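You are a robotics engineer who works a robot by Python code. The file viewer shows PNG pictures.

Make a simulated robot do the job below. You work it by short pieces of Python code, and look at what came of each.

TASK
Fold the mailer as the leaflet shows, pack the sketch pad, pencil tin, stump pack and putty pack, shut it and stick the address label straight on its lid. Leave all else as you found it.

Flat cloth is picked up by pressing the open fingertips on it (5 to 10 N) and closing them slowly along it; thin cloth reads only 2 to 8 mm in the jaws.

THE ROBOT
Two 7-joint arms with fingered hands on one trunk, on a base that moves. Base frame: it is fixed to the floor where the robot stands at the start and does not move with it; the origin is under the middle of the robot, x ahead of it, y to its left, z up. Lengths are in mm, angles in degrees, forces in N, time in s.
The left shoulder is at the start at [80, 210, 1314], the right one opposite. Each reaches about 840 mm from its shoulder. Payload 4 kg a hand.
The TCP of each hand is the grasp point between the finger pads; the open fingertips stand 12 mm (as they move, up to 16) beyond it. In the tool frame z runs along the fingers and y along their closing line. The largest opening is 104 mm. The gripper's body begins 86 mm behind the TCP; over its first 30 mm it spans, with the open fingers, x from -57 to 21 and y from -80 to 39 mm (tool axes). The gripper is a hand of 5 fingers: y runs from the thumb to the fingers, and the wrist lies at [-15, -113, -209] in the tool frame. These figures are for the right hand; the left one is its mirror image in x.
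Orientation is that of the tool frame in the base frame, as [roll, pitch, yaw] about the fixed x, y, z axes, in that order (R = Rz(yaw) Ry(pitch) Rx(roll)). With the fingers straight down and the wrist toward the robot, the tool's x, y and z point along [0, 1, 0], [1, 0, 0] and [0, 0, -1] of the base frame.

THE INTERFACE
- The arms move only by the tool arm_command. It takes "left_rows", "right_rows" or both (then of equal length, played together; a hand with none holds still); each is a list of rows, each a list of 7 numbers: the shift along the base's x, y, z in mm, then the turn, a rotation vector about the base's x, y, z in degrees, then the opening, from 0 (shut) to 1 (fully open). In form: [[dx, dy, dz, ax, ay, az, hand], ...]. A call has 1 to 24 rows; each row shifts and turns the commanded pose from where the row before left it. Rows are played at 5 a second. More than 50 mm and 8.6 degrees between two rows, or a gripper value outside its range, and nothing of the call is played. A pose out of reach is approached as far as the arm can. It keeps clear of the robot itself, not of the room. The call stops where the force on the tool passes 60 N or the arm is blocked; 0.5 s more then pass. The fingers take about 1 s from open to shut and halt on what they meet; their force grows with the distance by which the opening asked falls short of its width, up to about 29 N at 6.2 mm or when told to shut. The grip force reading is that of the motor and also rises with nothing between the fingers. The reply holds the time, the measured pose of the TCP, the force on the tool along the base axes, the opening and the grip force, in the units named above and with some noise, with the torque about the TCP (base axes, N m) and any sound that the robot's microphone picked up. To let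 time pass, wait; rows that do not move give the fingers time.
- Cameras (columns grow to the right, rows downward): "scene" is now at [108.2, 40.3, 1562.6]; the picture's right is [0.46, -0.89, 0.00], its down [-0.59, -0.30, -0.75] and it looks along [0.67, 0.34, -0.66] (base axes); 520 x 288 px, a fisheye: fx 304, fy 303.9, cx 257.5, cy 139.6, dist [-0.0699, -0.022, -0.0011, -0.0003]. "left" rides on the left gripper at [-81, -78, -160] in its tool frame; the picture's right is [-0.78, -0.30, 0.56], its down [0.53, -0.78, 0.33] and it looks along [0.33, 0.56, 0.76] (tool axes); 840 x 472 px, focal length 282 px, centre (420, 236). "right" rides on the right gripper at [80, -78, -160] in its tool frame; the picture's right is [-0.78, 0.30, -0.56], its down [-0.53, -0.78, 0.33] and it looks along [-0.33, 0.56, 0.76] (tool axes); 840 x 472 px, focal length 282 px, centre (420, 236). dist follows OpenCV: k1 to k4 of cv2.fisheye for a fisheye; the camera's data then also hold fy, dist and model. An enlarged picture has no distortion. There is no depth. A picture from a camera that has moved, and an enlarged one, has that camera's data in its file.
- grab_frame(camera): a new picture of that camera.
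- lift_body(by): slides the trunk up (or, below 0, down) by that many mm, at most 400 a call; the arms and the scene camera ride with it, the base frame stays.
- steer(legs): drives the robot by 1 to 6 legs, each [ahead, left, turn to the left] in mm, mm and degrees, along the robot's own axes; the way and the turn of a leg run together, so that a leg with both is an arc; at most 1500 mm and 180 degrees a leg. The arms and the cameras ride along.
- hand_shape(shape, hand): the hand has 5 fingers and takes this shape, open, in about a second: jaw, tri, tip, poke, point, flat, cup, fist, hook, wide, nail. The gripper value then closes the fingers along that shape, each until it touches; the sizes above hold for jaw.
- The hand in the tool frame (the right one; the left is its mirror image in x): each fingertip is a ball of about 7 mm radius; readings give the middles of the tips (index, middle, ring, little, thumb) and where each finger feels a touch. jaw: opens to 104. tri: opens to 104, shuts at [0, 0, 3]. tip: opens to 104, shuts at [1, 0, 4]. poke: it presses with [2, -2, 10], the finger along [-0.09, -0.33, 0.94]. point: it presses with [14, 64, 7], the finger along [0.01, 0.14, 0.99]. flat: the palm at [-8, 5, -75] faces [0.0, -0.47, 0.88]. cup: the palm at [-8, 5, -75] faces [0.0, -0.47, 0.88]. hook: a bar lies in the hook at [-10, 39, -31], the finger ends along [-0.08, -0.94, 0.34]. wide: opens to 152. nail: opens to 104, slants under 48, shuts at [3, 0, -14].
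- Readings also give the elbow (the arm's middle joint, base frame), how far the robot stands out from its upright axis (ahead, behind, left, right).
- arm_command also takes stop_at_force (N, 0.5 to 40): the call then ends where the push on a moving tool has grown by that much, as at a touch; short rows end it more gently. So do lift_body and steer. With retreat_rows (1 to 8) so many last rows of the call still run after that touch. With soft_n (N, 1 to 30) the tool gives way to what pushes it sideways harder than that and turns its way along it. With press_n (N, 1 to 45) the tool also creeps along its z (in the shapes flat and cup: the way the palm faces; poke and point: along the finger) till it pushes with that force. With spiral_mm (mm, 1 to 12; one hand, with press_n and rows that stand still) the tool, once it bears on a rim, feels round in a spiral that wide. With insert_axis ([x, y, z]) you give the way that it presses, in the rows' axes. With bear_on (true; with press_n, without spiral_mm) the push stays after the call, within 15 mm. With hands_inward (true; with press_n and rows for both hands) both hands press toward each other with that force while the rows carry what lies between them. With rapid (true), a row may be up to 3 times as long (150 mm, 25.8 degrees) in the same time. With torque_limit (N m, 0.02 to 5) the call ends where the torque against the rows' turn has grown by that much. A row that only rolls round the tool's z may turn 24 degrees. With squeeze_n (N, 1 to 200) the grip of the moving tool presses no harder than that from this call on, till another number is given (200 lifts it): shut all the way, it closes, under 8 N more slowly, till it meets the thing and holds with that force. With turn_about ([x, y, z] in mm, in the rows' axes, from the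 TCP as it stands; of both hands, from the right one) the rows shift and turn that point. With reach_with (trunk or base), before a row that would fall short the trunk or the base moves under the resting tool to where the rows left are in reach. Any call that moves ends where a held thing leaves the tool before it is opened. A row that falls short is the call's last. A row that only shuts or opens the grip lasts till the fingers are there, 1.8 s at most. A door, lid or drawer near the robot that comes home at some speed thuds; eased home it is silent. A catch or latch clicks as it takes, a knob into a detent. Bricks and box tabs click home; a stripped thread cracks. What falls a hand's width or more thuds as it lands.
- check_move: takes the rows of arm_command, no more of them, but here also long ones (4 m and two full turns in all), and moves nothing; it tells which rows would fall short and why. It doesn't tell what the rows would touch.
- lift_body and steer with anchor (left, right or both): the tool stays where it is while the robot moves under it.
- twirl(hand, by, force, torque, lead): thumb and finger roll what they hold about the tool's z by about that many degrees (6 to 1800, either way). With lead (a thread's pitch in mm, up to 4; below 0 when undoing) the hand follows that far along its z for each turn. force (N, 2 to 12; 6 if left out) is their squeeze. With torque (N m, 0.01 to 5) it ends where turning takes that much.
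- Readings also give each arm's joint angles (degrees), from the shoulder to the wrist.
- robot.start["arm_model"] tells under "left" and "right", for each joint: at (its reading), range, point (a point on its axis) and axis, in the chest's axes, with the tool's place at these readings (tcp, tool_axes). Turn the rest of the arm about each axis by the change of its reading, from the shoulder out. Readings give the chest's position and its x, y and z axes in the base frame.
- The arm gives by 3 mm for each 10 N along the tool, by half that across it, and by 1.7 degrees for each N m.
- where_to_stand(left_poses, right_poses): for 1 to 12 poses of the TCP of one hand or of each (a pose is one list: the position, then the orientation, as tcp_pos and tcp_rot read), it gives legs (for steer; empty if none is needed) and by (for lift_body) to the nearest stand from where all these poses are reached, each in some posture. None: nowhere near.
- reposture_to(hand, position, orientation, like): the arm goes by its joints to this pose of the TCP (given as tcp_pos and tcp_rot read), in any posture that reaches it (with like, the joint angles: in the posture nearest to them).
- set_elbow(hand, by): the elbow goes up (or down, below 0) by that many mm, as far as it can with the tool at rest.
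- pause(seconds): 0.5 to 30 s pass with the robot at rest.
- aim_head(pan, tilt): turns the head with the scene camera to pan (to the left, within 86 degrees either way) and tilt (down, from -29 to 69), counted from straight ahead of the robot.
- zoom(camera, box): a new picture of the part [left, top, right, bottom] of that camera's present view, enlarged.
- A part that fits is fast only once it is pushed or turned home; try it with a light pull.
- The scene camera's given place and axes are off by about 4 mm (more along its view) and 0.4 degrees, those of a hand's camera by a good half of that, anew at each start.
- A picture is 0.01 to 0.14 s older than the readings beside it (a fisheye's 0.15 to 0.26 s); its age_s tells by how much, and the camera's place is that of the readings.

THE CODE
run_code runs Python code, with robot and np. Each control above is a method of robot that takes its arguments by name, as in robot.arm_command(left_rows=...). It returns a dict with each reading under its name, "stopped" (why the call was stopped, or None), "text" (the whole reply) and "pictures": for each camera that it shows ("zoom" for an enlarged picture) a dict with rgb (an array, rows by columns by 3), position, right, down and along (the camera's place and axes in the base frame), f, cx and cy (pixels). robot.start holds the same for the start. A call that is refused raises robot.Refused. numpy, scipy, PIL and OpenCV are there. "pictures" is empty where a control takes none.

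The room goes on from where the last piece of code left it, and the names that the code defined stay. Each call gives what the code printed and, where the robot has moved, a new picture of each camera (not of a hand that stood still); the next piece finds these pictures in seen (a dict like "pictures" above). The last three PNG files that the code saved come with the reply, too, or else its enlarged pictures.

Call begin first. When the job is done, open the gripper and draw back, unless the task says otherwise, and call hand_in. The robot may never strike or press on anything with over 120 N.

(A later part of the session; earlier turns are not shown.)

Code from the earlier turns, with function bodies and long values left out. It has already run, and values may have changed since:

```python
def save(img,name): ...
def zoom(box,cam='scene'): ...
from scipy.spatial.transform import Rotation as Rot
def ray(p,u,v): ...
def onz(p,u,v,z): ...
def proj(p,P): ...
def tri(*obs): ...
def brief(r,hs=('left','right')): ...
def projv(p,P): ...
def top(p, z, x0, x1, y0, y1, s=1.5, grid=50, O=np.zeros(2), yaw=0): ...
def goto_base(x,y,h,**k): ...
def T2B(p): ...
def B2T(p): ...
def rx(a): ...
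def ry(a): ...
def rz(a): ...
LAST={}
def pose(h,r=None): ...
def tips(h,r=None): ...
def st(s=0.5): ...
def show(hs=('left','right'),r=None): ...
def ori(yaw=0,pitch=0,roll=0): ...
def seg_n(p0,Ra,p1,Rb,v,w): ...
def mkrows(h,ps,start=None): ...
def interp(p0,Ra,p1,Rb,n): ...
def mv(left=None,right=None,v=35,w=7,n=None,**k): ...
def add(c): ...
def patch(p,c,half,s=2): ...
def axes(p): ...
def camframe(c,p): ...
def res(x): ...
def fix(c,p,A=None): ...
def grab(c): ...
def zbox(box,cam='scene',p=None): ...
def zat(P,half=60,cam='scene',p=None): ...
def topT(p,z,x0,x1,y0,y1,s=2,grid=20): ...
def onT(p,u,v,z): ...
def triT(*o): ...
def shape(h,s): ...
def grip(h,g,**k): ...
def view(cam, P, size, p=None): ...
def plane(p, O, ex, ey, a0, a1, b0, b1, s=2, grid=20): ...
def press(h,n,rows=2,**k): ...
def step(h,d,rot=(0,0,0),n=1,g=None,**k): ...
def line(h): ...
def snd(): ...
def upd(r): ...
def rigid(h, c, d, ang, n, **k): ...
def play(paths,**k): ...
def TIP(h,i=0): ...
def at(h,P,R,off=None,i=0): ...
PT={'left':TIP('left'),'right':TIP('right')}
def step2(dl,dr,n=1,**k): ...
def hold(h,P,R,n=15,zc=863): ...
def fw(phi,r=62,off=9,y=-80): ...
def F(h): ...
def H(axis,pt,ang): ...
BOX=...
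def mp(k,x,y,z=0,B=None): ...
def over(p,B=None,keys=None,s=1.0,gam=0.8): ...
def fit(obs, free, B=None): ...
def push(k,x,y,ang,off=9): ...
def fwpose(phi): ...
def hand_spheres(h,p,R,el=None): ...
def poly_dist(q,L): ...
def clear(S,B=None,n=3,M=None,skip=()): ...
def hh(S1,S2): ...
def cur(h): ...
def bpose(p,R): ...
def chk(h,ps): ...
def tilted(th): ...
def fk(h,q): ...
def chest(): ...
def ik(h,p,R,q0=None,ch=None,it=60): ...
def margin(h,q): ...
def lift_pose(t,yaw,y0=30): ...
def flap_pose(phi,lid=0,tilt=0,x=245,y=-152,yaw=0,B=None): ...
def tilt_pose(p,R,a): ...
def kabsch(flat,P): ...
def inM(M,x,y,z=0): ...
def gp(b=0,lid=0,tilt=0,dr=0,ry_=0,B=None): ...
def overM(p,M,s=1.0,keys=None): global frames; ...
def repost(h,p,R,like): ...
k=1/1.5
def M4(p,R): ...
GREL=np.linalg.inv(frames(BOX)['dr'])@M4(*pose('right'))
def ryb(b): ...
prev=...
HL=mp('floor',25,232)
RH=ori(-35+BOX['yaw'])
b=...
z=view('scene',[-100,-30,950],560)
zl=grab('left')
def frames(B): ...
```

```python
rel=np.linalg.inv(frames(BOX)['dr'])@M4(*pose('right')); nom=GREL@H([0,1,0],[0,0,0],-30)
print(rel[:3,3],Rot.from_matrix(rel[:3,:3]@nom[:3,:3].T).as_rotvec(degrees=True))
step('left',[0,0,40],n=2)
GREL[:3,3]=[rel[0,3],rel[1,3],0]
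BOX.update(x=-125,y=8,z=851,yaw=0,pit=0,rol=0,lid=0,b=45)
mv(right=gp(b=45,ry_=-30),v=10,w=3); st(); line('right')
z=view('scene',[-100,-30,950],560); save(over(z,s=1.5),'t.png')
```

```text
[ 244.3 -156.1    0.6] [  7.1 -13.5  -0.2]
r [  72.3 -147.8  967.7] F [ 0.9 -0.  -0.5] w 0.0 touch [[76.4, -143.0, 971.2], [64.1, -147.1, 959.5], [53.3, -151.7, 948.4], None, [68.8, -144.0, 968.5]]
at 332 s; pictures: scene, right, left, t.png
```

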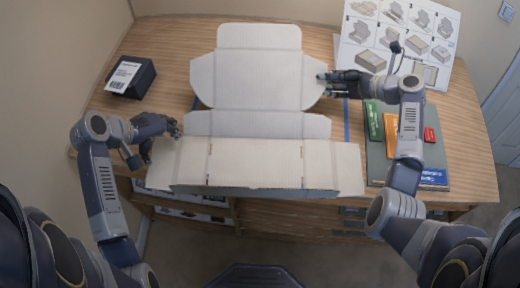

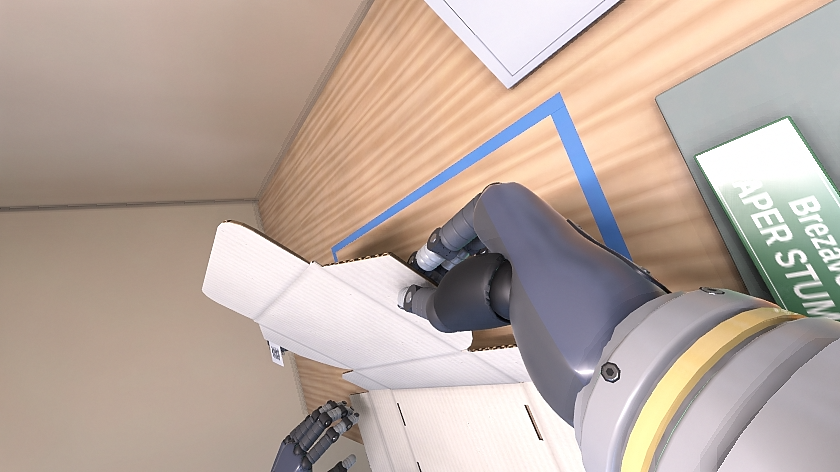

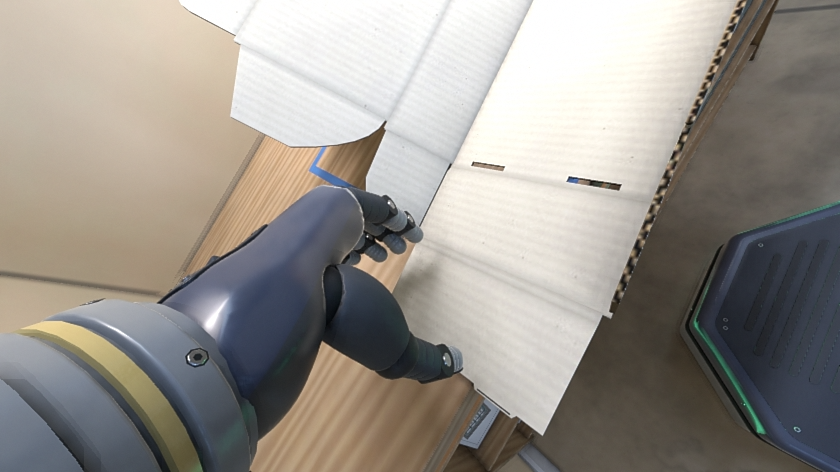

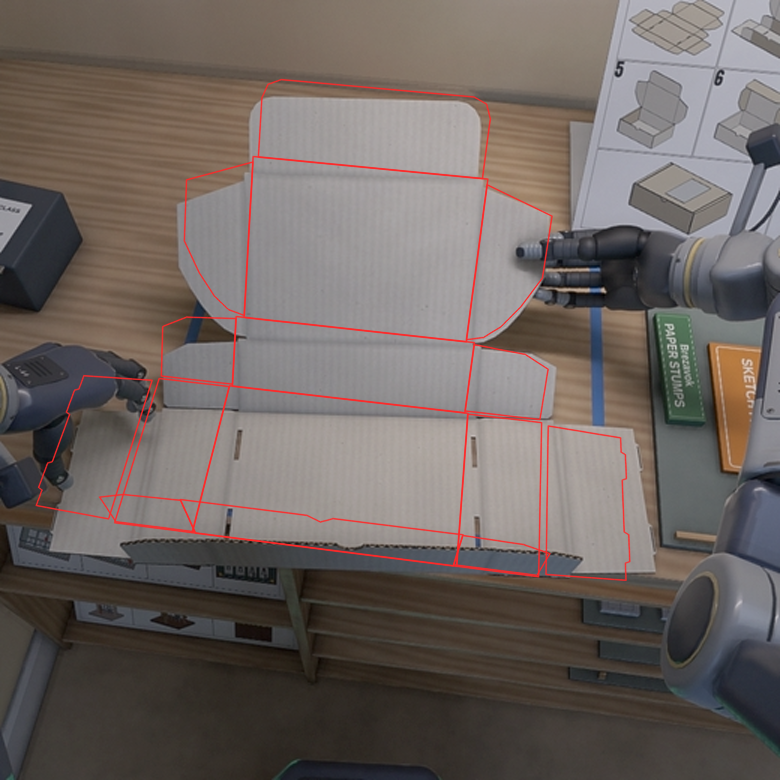

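```python
zl=grab('left')
fit([(z,229*k,522*k,'floor',-42,114),(z,239*k,444*k,'floor',41,114),(z,474*k,451*k,'floor',41,-114),(z,478*k,532*k,'floor',-42,-114),(z,634*k,429*k,'ir',72,-271),(z,655*k,572*k,'ir',-73,-271),(z,582*k,559*k,'efr',-136,-192),(z,246*k,336*k,'lid',152,110),(z,468*k,341*k,'lid',152,-110),(z,178*k,205*k,'dl',276,173),(zl,488,166,'floor',41,114),(zl,594,184,'floor',-42,114),(zl,386,122,'lid',152,110),(zl,231,116,'dl',276,173),(zl,544,435,'il',-73,271)],['x','y','yaw','f','b','lid'])
HL=mp('floor',22,228); RH=ori(-32+BOX['yaw'])
mv(left=(HL+[0,0,40],RH,0.8))
hold('left',HL,RH,n=28); st(); line('left'); line('right')
rel=np.linalg.inv(frames(BOX)['dr'])@M4(*pose('right'))
print(rel[:3,3],Rot.from_matrix(rel[:3,:3]@nom[:3,:3].T).as_rotvec(degrees=True))
GREL[:3,3]=[rel[0,3],rel[1,3],0]
prev=BOX['b']
def ryb(b): return -30-15*np.clip((b-70)/50,0,1)
for b in (65,85,105):
    play({'right':[gp(b=a,ry_=ryb(a)) for a in np.linspace(prev,b,7)[1:]]+[gp(b=b,ry_=ryb(b))]*2}); prev=b
    print(b,end=' '); line('right')
    if np.linalg.norm(F('right'))>12: break
BOX.update(b=b,lid=0); line('left')
z=view('scene',[-100,-30,950],560); save(over(z,s=1.5),'t.png')
```

```text
{'x': -140.9, 'y': -10.4, 'yaw': 5.7, 'f': 85.2, 'b': 40.9, 'lid': 5.7} res [-1.7  2.  -1.8  0.7 -1.8  0.7 -2.1  0.4 -2.9 -0.2 -1.7 -0.9 -0.9  0.1 -1.1  1.5  1.   2.3 -2.2  0.2  0.5 -1.1 -0.8 -2.9  2.1  0.4  0.8 -0.2 -0.
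 -2.9]
l [-141.   219.7  862.6] F [-1.  -1.2 21.8] w 81.8 touch [None, [-93.6, 206.7, 852.2], None, None, [-193.6, 241.9, 851.9]]  
l [-140.9  219.5  863. ] F [-3.  -1.1 26.4] w 84.9 touch [None, [-94.9, 204.2, 851.9], None, None, [-193.7, 242.5, 852.0]]  
r [  70.9 -147.7  968.7] F [ 0.4  2.3 -1.6] w 0.0 touch [[74.6, -142.2, 971.8], [64.9, -146.8, 960.3], [52.1, -150.0, 948.9], None, [69.5, -143.6, 969.9]]  
[ 246.3 -157.7    3. ] [-4.3  1.2 -4. ]
65 r [  25.7 -149.8 1002. ] F [ 2.2 -1.1 -0.1] w 0.0 touch [[28.9, -143.5, 1007.7], [21.8, -148.8, 991.9], [13.7, -153.5, 978.0], None, [23.2, -146.7, 1003.5]]  
85 r [ -34.1 -159.  1015.5] F [2.4 0.5 2.8] w 0.0 touch [[-32.7, -153.2, 1020.3], [-35.2, -156.9, 1004.1], [-34.8, -163.6, 987.5], None, [-38.1, -155.6, 1016.9]]  
105 r [ -84.7 -164.6 1012.7] F [0.7 2.4 0.9] w 0.0 touch [[-86.0, -158.0, 1018.4], [-81.7, -164.0, 1002.4], [-77.8, -171.0, 986.6], None, [-88.1, -160.9, 1011.9]]  
l [-140.9  219.6  862.6] F [-1.5 -2.2 27.1] w 82.1 touch [[-98.4, 186.9, 852.0], [-94.3, 205.8, 852.5], None, None, [-193.2, 242.3, 851.7]]
at 342 s; pictures: scene, right, left, t.png
```

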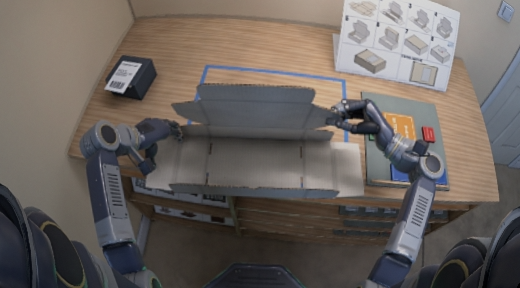

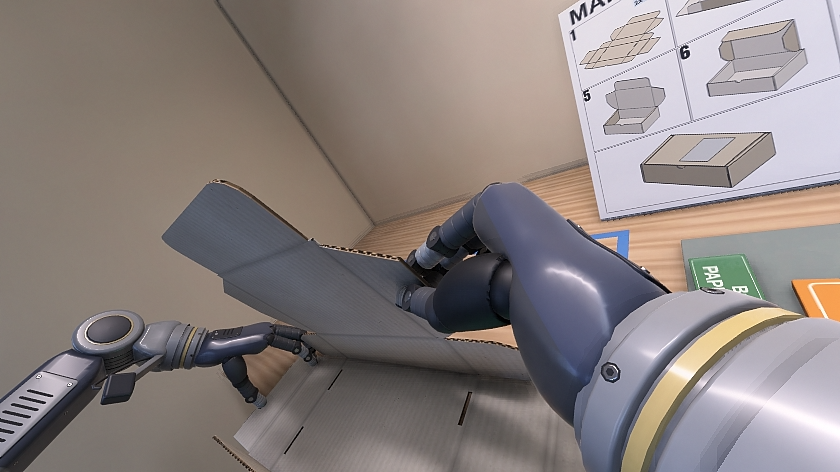

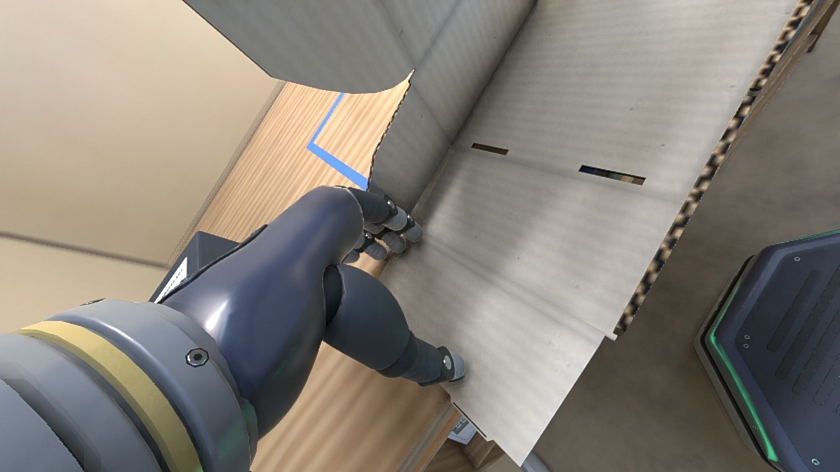

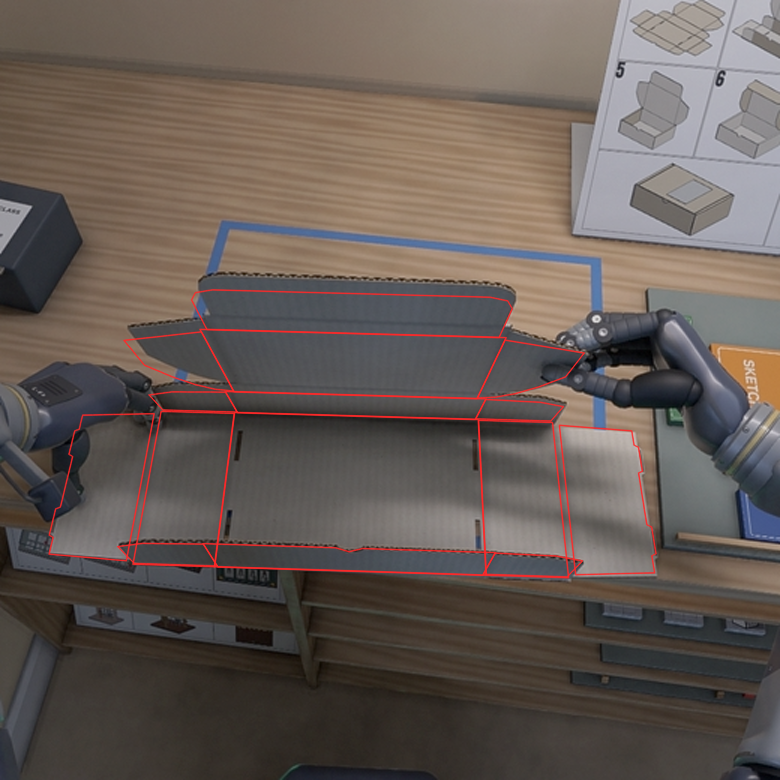

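```python
def arcb(b0,b1,stepd=4): 
    n=int(np.ceil(abs(b1-b0)/stepd))
    play({'right':[gp(b=a,ry_=ryb(a)) for a in np.linspace(b0,b1,n+1)[1:]]+[gp(b=b1,ry_=ryb(b1))]*2}); print(b1,end=' '); line('right')
arcb(105,68)
step('left',[0,0,22])
HL=mp('floor',20,238); RH=ori(-20+BOX['yaw'])
mv(left=(HL+[0,0,25],RH,0.7))
hold('left',HL,RH,n=28); st(); line('left')
arcb(68,110); arcb(110,124)
BOX.update(b=124)
z=view('scene',[-100,-30,950],560); save(over(z,s=1.5),'t.png'); zl=grab('left'); save(over(zl),'t2.png'); print(clear(cur('right')),clear(cur('left')))
```

```text
68 r [  14.9 -153.  1005.7] F [0.4 0.7 0.2] w 0.0 touch [[16.7, -147.3, 1010.1], [10.5, -152.0, 995.0], [4.5, -155.2, 981.2], None, [11.7, -149.9, 1007.3]]  
l [-143.   227.7  864.2] F [-1.3 -0.2 21.8] w 73.1 touch [[-99.4, 206.6, 852.9], [-100.0, 225.1, 851.8], None, None, [-192.9, 235.9, 852.4]]  
l [-142.9  227.6  864.1] F [-3.  -1.3 26.6] w 71.2 touch [[-100.0, 205.8, 853.5], [-99.5, 225.0, 853.2], None, None, [-193.3, 236.6, 852.6]]  
110 r [-102.1 -167.  1009.1] F [0.1 4.2 1.7] w 0.0 touch [[-103.3, -160.4, 1014.4], [-98.2, -166.6, 997.8], [-93.2, -174.9, 984.6], None, [-104.3, -162.3, 1008.8]]  
124 r [-138.2 -168.5  990.2] F [-3.1  0.8  7. ] w 0.0 touch [[-140.7, -162.0, 995.2], [-131.3, -168.2, 980.3], [-124.0, -176.0, 968.9], None, [-140.7, -164.7, 989.5]]  
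[(48, 'mcp', 'dr'), (64, 'j7', 'goods'), (78, 'wrist', 'table')] [(39, 'cam', 'dl'), (43, 'mcp', 'ebl'), (64, 'cam', 'lid')]
at 354 s; pictures: scene, right, left, t.png, t2.png
```

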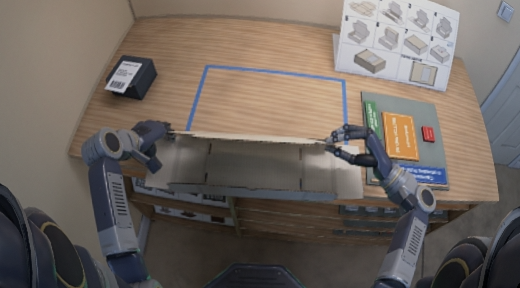

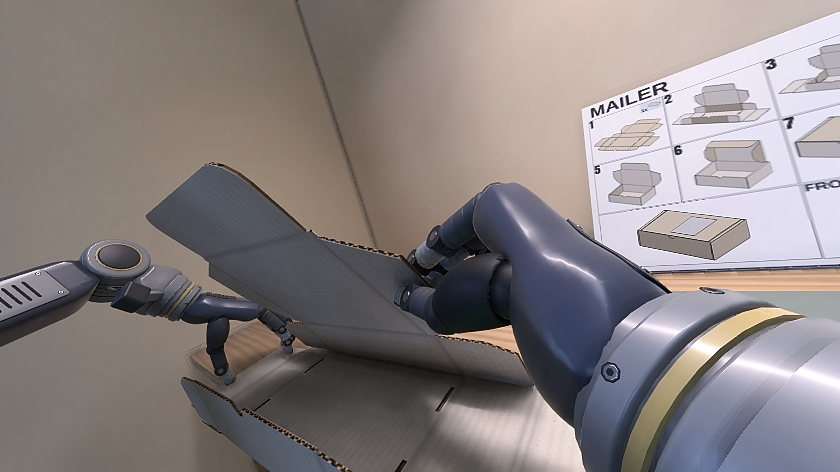

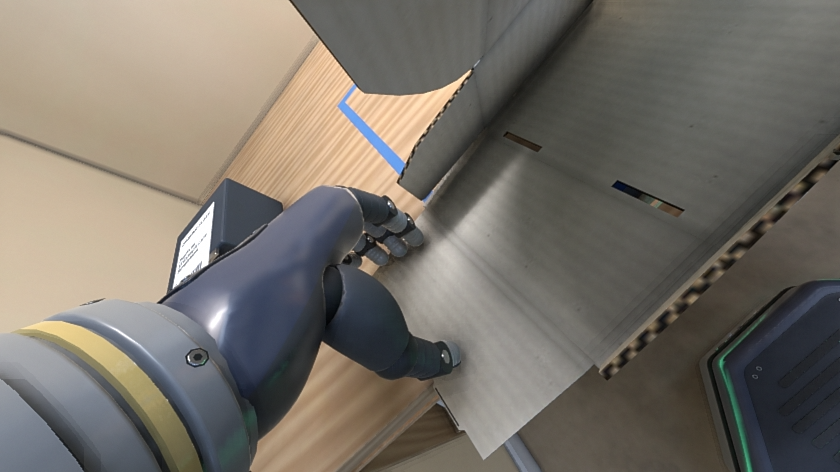

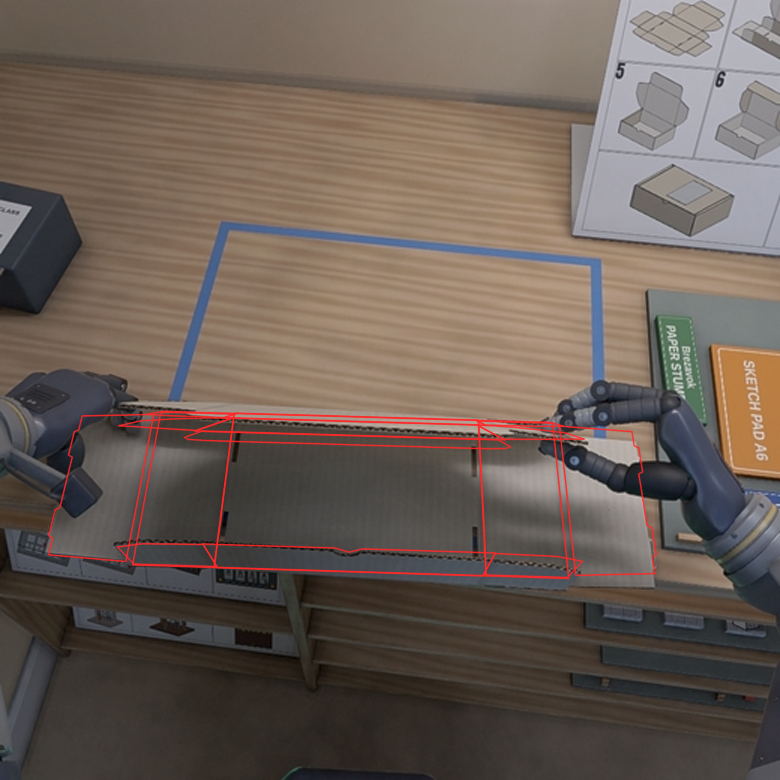

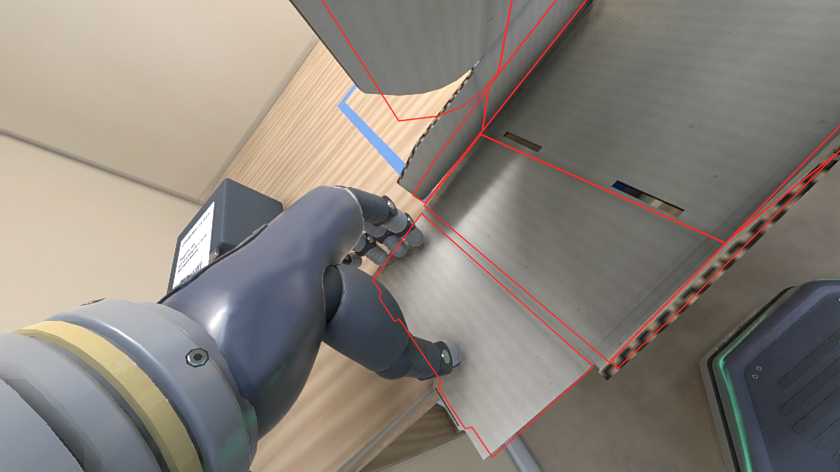

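```python
zr=grab('right')
B0=dict(BOX)
fit([(z,236*k,447*k,'floor',41,114),(z,474*k,461*k,'floor',41,-114),(z,475*k,541*k,'floor',-42,-114),(z,640*k,439*k,'ir',72,-271),(z,654*k,587*k,'ir',-73,-271),(zl,523,141,'floor',41,114),(zl,648,198,'floor',-42,114),(zl,476,62,'lid',152,110),(zl,361,93,'dl',219,173),(zl,484,459,'il',-73,271),(zl,398,181,'ebl',133,192),(zr,446,398,'floor',41,-114),(zr,308,230,'lid',303,-110),(zr,389,255,'dr',276,-173),(zr,207,260,'lid',303,110),(zr,181,379,'efl',-136,192)],['x','y','yaw','f','b','lid','dr'])
rel=np.linalg.inv(frames(BOX)['dr'])@M4(*pose('right')); print(rel[:3,3])
def arc_about(h,axis,pt,ang,n,extra=None):
    p,R=pose(h); ps=[]
    for a in np.linspace(0,ang,n+1)[1:]:
        M=H(axis,pt,a); ps.append(((M@np.append(p,1))[:3]+(0 if extra is None else np.array(extra)*a/ang),M[:3,:3]@R))
    return play({h:ps+[ps[-1]]*2})
ax=-frames(BOX)['floor'][:3,1]; pt=mp('floor',80,0)
arc_about('right',ax,pt,10,4); line('right'); print(clear(cur('right')))
```

```text
{'x': -147.7, 'y': -9.2, 'yaw': 3.8, 'f': 89.4, 'b': 110.5, 'lid': 12.5, 'dr': 10.5} res [-0.4  1.9 -1.3  1.9 -1.6  3.  -4.   4.1 -1.5  1.9  2.4  2.6 -1.6  1.6  1.6 -2.8  0.5  3.9 -0.9 -2.2  1.3  2.3 -2.7  3.3  6.3  1.1  6.9  4.2  3.1
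  0.4  2.2  3.9]
[ 242.6 -160.    -1.9]
r [-161.4 -170.6  974.2] F [-1.7  1.8  5.4] w 0.0 touch [[-165.4, -163.6, 978.8], [-153.6, -171.2, 966.2], [-143.8, -177.0, 954.9], None, [-162.3, -167.2, 973.4]]  
[(47, 'mcp', 'dr'), (49, 'j7', 'goods'), (55, 'wrist', 'table')]
at 356 s; pictures: scene, right
```

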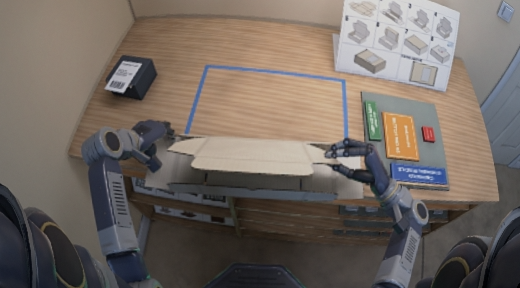

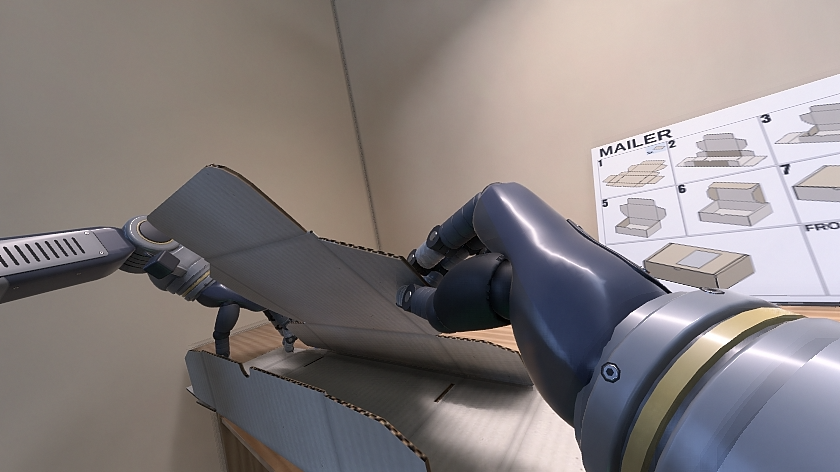

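```python
arc_about('right',ax,pt,12,4); line('right'); print(clear(cur('right')))
BOX['b']=132
zl=grab('left'); zr=grab('right'); save(over(zl),'t.png'); save(over(zr),'t2.png')
```

```text
r [-185.9 -172.   949.3] F [-1.3  1.1  3. ] w 0.0 touch [[-190.1, -163.6, 953.3], [-176.0, -171.7, 943.5], [-164.0, -179.5, 934.9], None, [-186.7, -169.0, 947.4]]  
[(31, 'palm', 'goods'), (35, 'j7', 'table'), (39, 'cuff', 'ir')]
at 357 s; pictures: scene, right, t.png, t2.png
```

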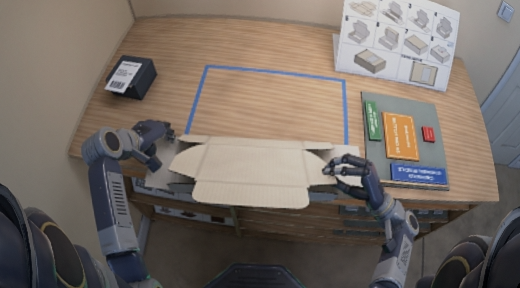

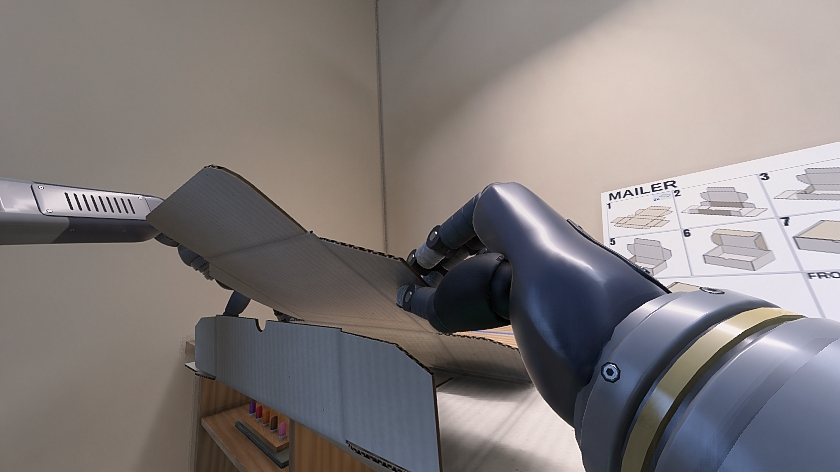

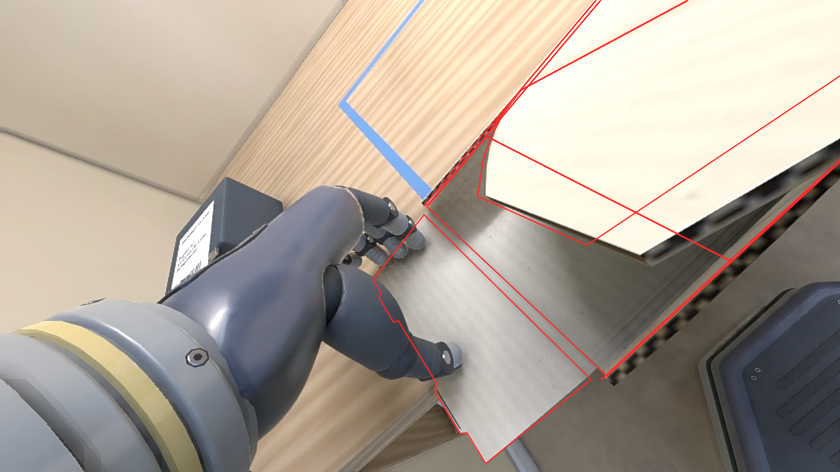

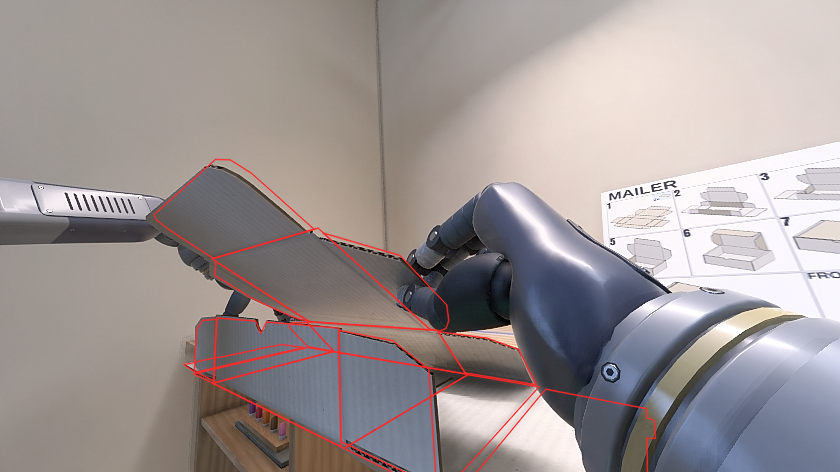

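```python
st(2)
arc_about('right',ax,pt,-50,12); line('right')
grip('right',0.45); st(1.0); line('right')
BOX.update(b=92,lid=0,dr=0)
zl=grab('left'); zr=grab('right'); z=view('scene',[-100,-30,950],560); save(over(z,s=1.5),'t3.png'); save(over(zl),'t.png'); save(over(zr),'t2.png')
```

```text
r [ -64.4 -163.5 1014.5] F [0.7 2.1 4.4] w 0.0 touch [[-64.5, -156.8, 1019.3], [-63.7, -164.8, 1003.0], [-62.1, -171.2, 988.7], None, [-66.2, -159.7, 1013.0]]  
r [ -63.1 -163.5 1014.1] F [-0.5  0.6  0.6] w 44.8 touch None
at 366 s; pictures: scene, right, t3.png, t.png, t2.png
```

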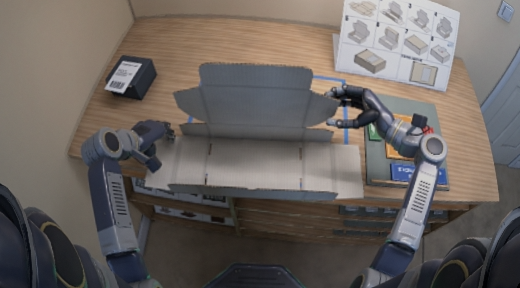

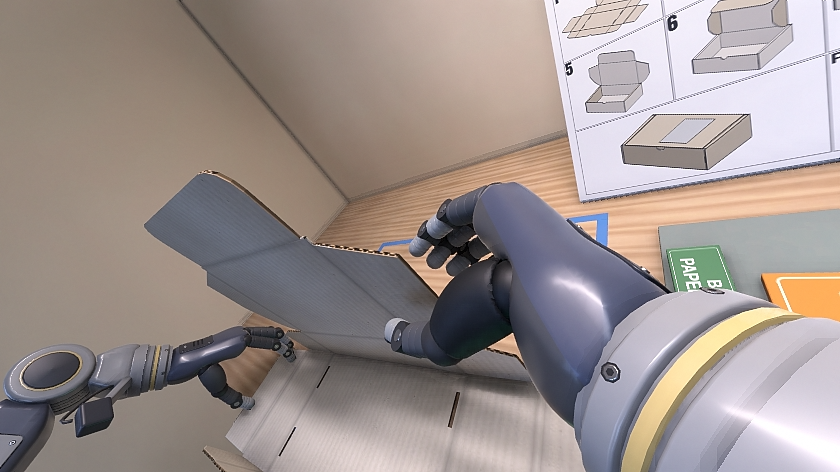

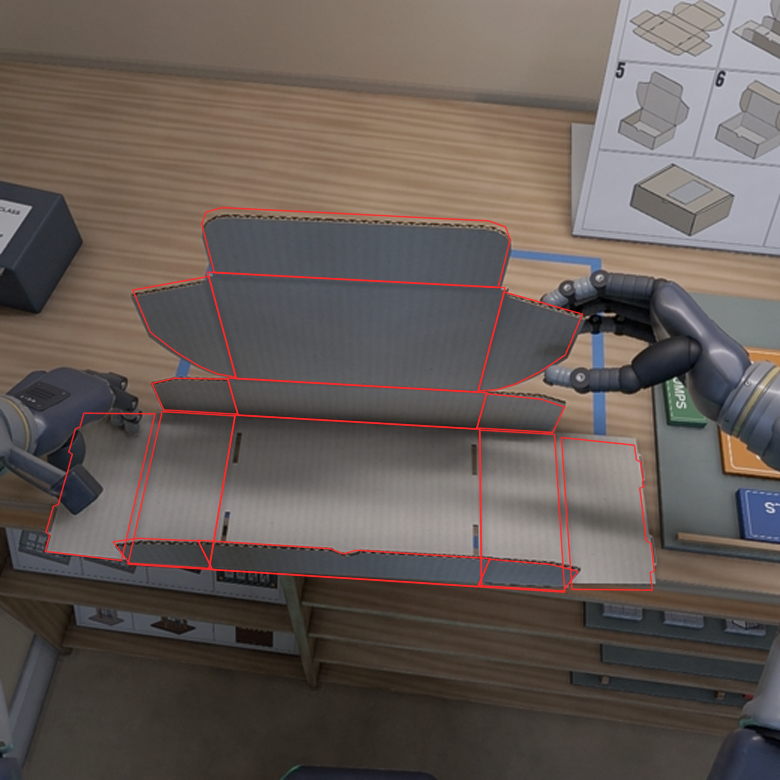

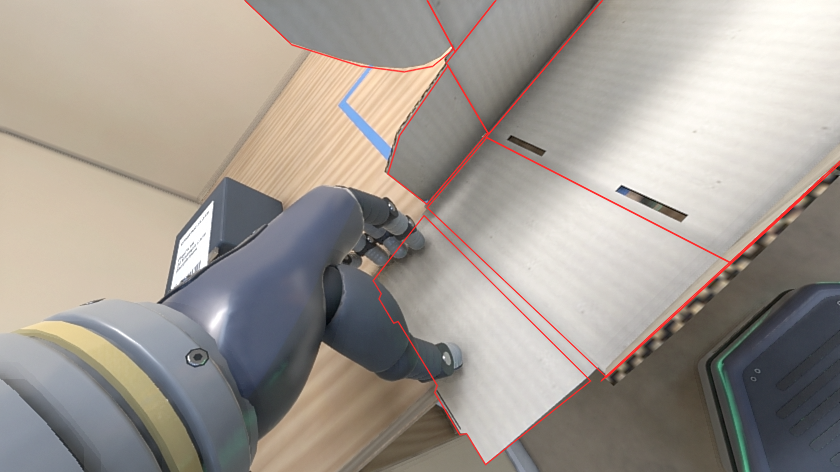

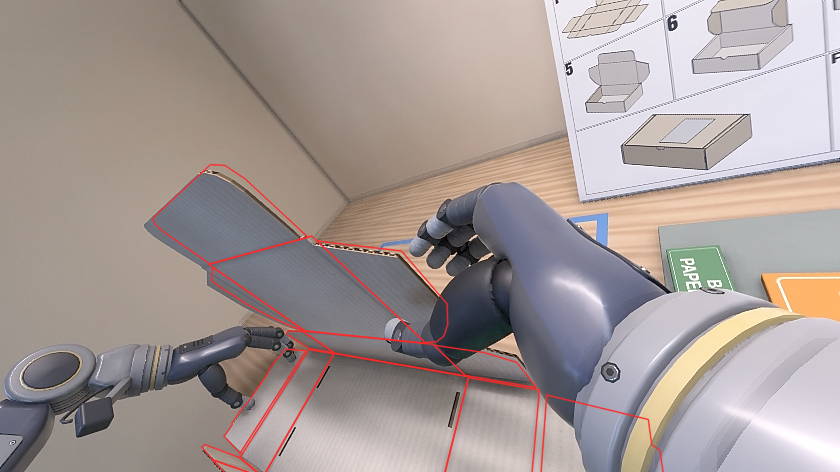

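```python
p,R=pose('right'); mv(right=(p-R[:,2]*55,R),v=20)
mv(right=([-130,-270,1010],ori(45,0,0)))
shape('right','point'); st(); PT['right']=TIP('right'); print(PT['right'],LAST['right_joint angles'])
BOX.update(b=91.5,f=88)
def ear_pt(k,th,r=60,hgt=48,off=9):
    b=dict(BOX); b[k]=th; s=1 if k[2]=='l' else -1; sx=1 if k[1]=='b' else -1
    return mp(k,sx*(80+hgt),s*(118+r),-off,b)
def fing_spheres(h,p,R):
    m=-1 if h=='left' else 1
    S=[(13.9,62,-1,7,'itip'),(13,61,-18,8,'idip'),(12,57,-31,8,'imid'),(11,52,-43,9,'ipip'),(9,40,-62,9,'iprox'),(17.8,31,-27,8,'th'),(18,18,-29,8,'th'),(18,5,-30,9,'th'),(14,-12,-42,10,'th'),(12,-25,-55,12,'th'),
       (-9,30,-31,9,'cur'),(-9,2,-32,8,'cur'),(-25,27,-36,9,'cur'),(-25,0,-38,8,'cur'),(-40,20,-45,9,'cur'),(-40,0,-45,8,'cur')]
    return [(p+R@np.array([m*x,y,z]),r,n) for x,y,z,r,n in S]
def ear_path(h,k,ths,yaws,**kw):
    return [at(h,ear_pt(k,t,**kw),ori(BOX['yaw']+y),PT[h]) for t,y in zip(ths,yaws)]
for t in (-15,0,30,60,90,130):
    P=ear_path('right','ebr',[t],[45])[0]; b={**BOX,'ebr':max(t,0)}
    print(t,P[0],clear(hand_spheres('right',*P)+fing_spheres('right',*P)[1:],B=b,n=3))
chk('right',ear_path('right','ebr',[-15,30,90,130],[45]*4))
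```

```text
[14.2 63.3 -0.2] [20.7, 15.0, 3.6, 114.2, 33.6, -108.1, -47.9]
-15 [ -64.5 -232.7  899.4] [(11, 'th', 'ebr'), (19, 'mcp', 'dr'), (53, 'idip', 'b')]
0 [ -79.4 -238.   899. ] [(1, 'idip', 'ebr'), (24, 'mcp', 'dr'), (54, 'idip', 'b')]
30 [-110.8 -236.6  898.2] [(2, 'idip', 'ebr'), (33, 'ipip', 'dr'), (54, 'idip', 'b')]
60 [-137.2 -219.6  897.5] [(3, 'idip', 'ebr'), (45, 'mcp', 'dr'), (53, 'idip', 'b')]
90 [-151.6 -191.7  897.2] [(3, 'idip', 'ebr'), (36, 'mcp', 'dr'), (42, 'th', 'efr')]
130 [-146.1 -150.6  897.4] [(3, 'idip', 'ebr'), (23, 'mcp', 'dr'), (41, 'mcp', 'lid')]
right every row is in reach
right fingertips at the last pose, as now bent (base frame): [[746.0, 802.0, 899.0], [712.0, 737.0, 957.0], [720.0, 725.0, 961.0], [728.0, 716.0, 966.0], [720.0, 784.0, 926.0]]
at 372 s; pictures: scene, right
```

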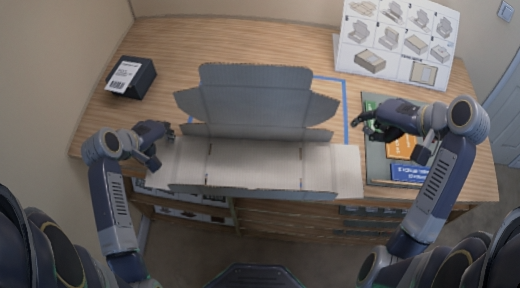

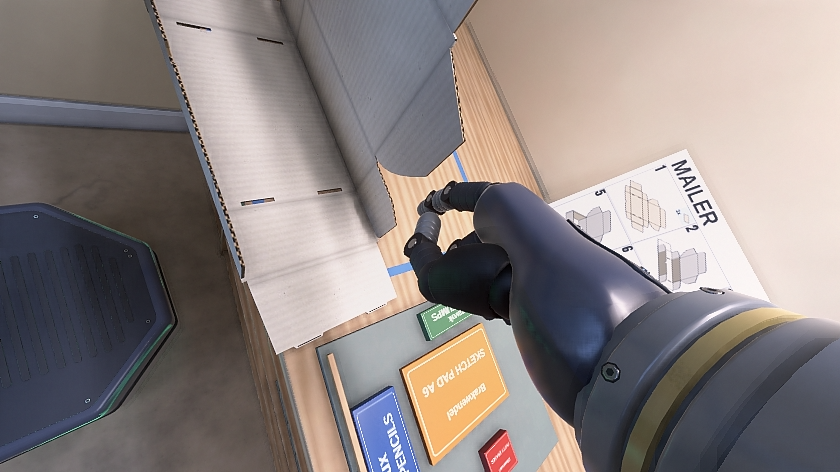

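```python
P=ear_path('right','ebr',[-12],[50])[0]
mv(right=(P[0]+[0,-45,50],P[1])); mv(right=(P[0]+[0,-45,0],P[1]),v=20); mv(right=P,v=12); line('right')
def sweep(h,k,t0,t1,y0,y1=None,d=7,**kw):
    n=int(np.ceil(abs(t1-t0)/d)); y1=y0 if y1 is None else y1
    ps=ear_path(h,k,np.linspace(t0,t1,n+1)[1:],np.linspace(y0,y1,n+1)[1:],**kw)
    play({h:ps+[ps[-1]]*2}); print(k,t1,end=' '); line(h)
sweep('right','ebr',-12,45,50,45)
sweep('right','ebr',45,95,45)
sweep('right','ebr',95,130,45); st(1)
sweep('right','ebr',130,60,45)
BOX['ebr']=90
z=view('scene',mp('floor',0,-120,30),260); save(over(z,s=1.5),'t.png')
```

```text
r [ -62.5 -237.3  900.7] F [-0.3  0.3 -0.3] w 96.0 touch None  
ebr 45 r [-124.8 -230.2  897.9] F [ 3.  -2.4  1.7] w 0.0 touch [[-96.5, -173.5, 895.7], None, None, None, None]  
ebr 95 r [-152.8 -185.6  898.4] F [ 1.5 -1.2  2.8] w 0.0 touch [[-126.6, -128.2, 895.2], None, None, None, None]  
ebr 130 r [-146.2 -150.3  898.4] F [ 0.  -0.1  0.9] w 0.0 touch [None, None, None, None, [-158.5, -131.6, 920.4]]  
ebr 60 r [-138.4 -219.3  894.7] F [1.3 0.3 0.1] w 95.9 touch [[-113.5, -163.8, 892.0], None, None, None, None]
at 386 s; pictures: scene, right, t.png
```

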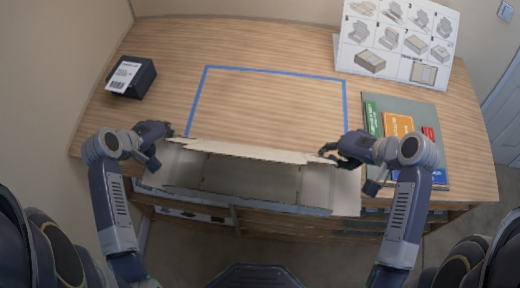

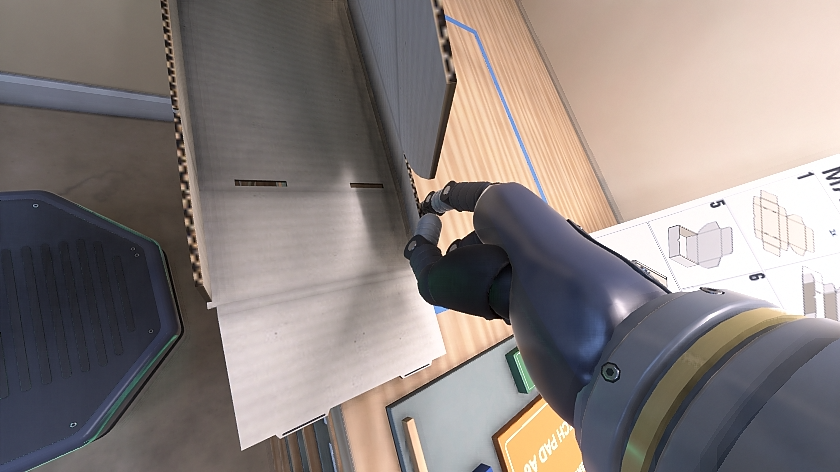

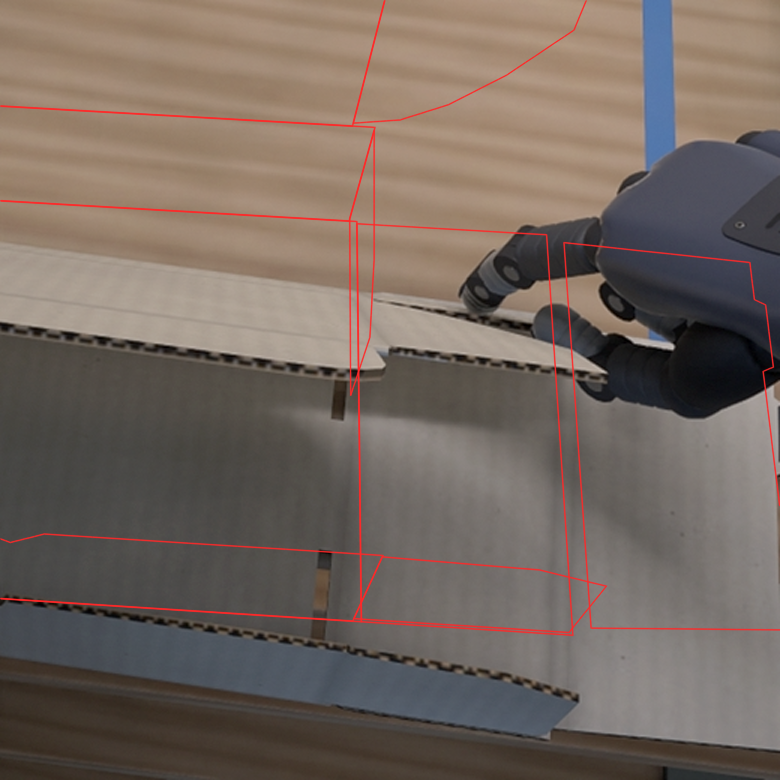

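```python
sweep('right','ebr',60,-12,45,50)
p,R=pose('right'); mv(right=(p+[0,-45,0],R),v=15); mv(right=(p+[-20,-70,60],R)); st(1)
z=view('scene',[-120,-30,930],560); zr=view('right',[-90,-160,880],220); zl=grab('left'); save(over(z,s=1.5),'t.png'); save(zr['rgb'],'t2.png'); save(over(zl),'t3.png')
```

```text
ebr -12 r [ -62.2 -235.9  901. ] F [0.1 0.1 0.4] w 95.9 touch None
at 391 s; pictures: scene, right, t.png, t2.png, t3.png
```

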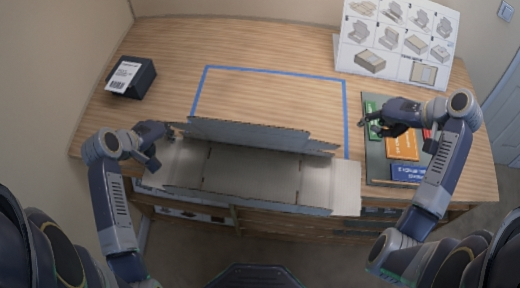

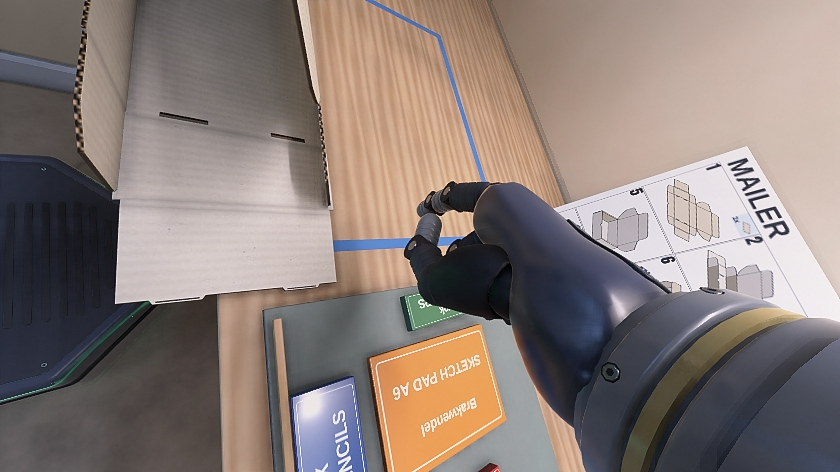

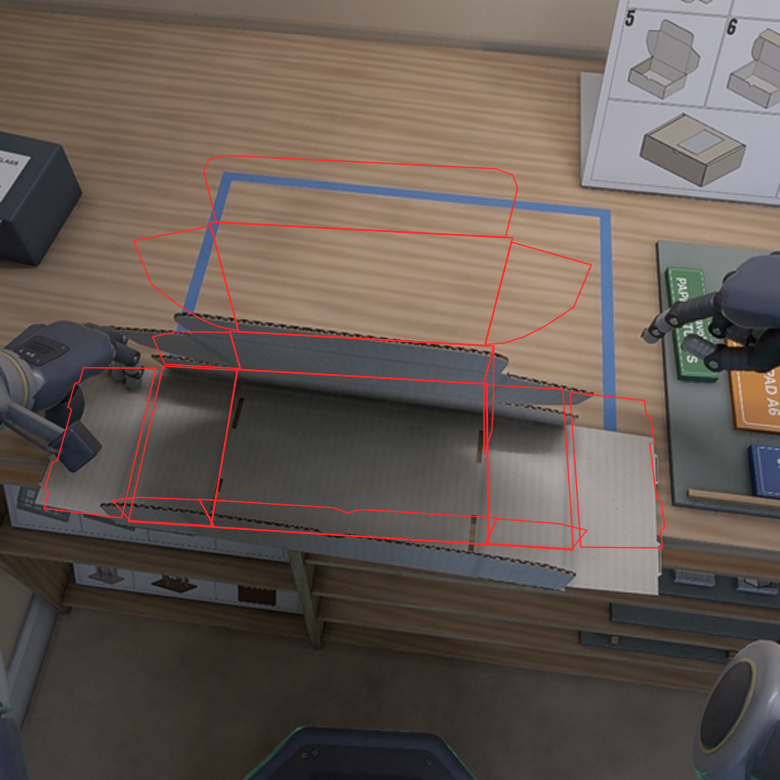

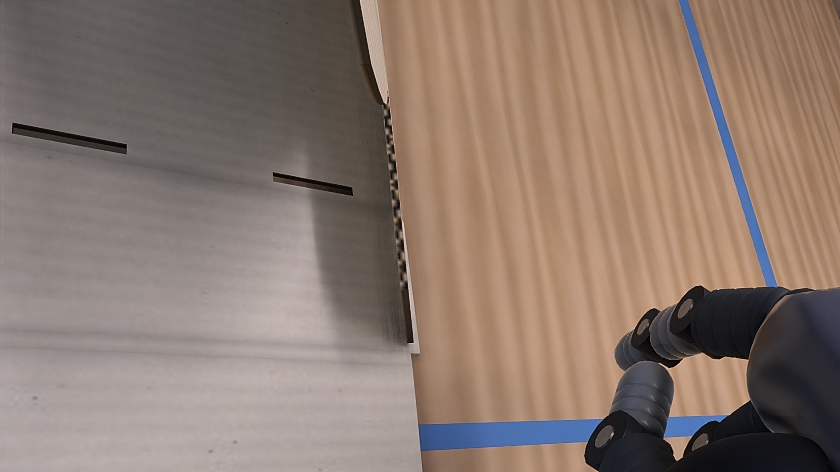

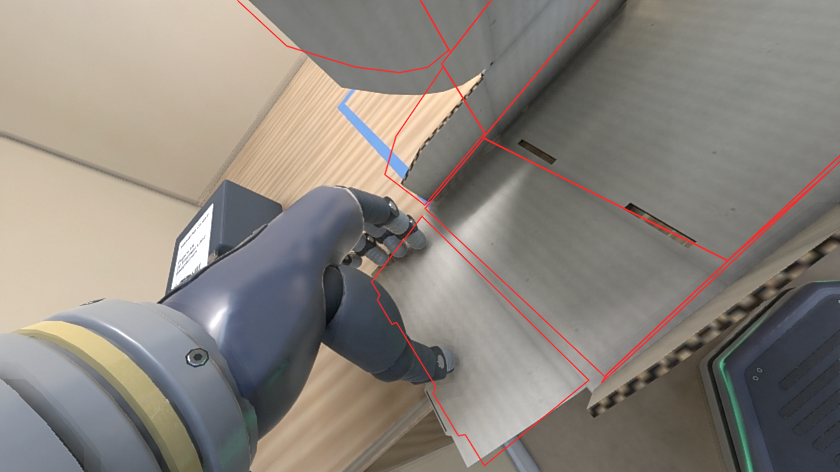

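```python
zr0=grab('right'); BOX['ebr']=0
fit([(z,238*k,412*k,'floor',41,114),(z,480*k,446*k,'floor',41,-114),(z,473*k,533*k,'floor',-42,-114),(z,652*k,437*k,'ir',72,-271),(z,657*k,594*k,'ir',-73,-271),(z,575*k,575*k,'efr',-136,-192),(z,100*k,506*k,'efl',-136,192),(z,578*k,417*k,'ebr',133,-192),(z,592*k,394*k,'dr',276,-173),(zl,537,152,'floor',41,114),(zl,661,222,'floor',-42,114),(zl,491,65,'lid',152,110),(zl,468,466,'il',-73,271),(zl,403,182,'ebl',133,192),(zl,590,411,'efl',-136,192),(zr,70,138,'floor',-42,-114),(zr,313,184,'floor',41,-114),(zr0,336,281,'ir',72,-271),(zr0,115,302,'ir',-73,-271),(zr0,80,152,'efr',-136,-192)],['x','y','yaw','f','b','lid','ebr'])
save(over(z,s=1.5),'t.png'); save(over(zr0),'t2.png')
```

```text
{'x': -165.2, 'y': -7.3, 'yaw': -0.7, 'f': 86.9, 'b': 110.1, 'lid': 4.6, 'ebr': 4.4} res [-0.5  0.4 -0.8 -1.2 -0.8 -2.2 -1.3 -0.5 -0.9 -2.3  0.7 -3.7  0.2 -2.2 -1.5 -0.3 -0.7 -0.  -1.1 -0.3 -4.5  0.4 -1.1 -1.6  0.9  0.8 -0.2  4.3 -0.3
  0.1 -2.   3.6 -3.7  1.4 -2.1  1.8  2.8  3.9 -2.1  1.1]
at 391 s; pictures: t.png, t2.png
```

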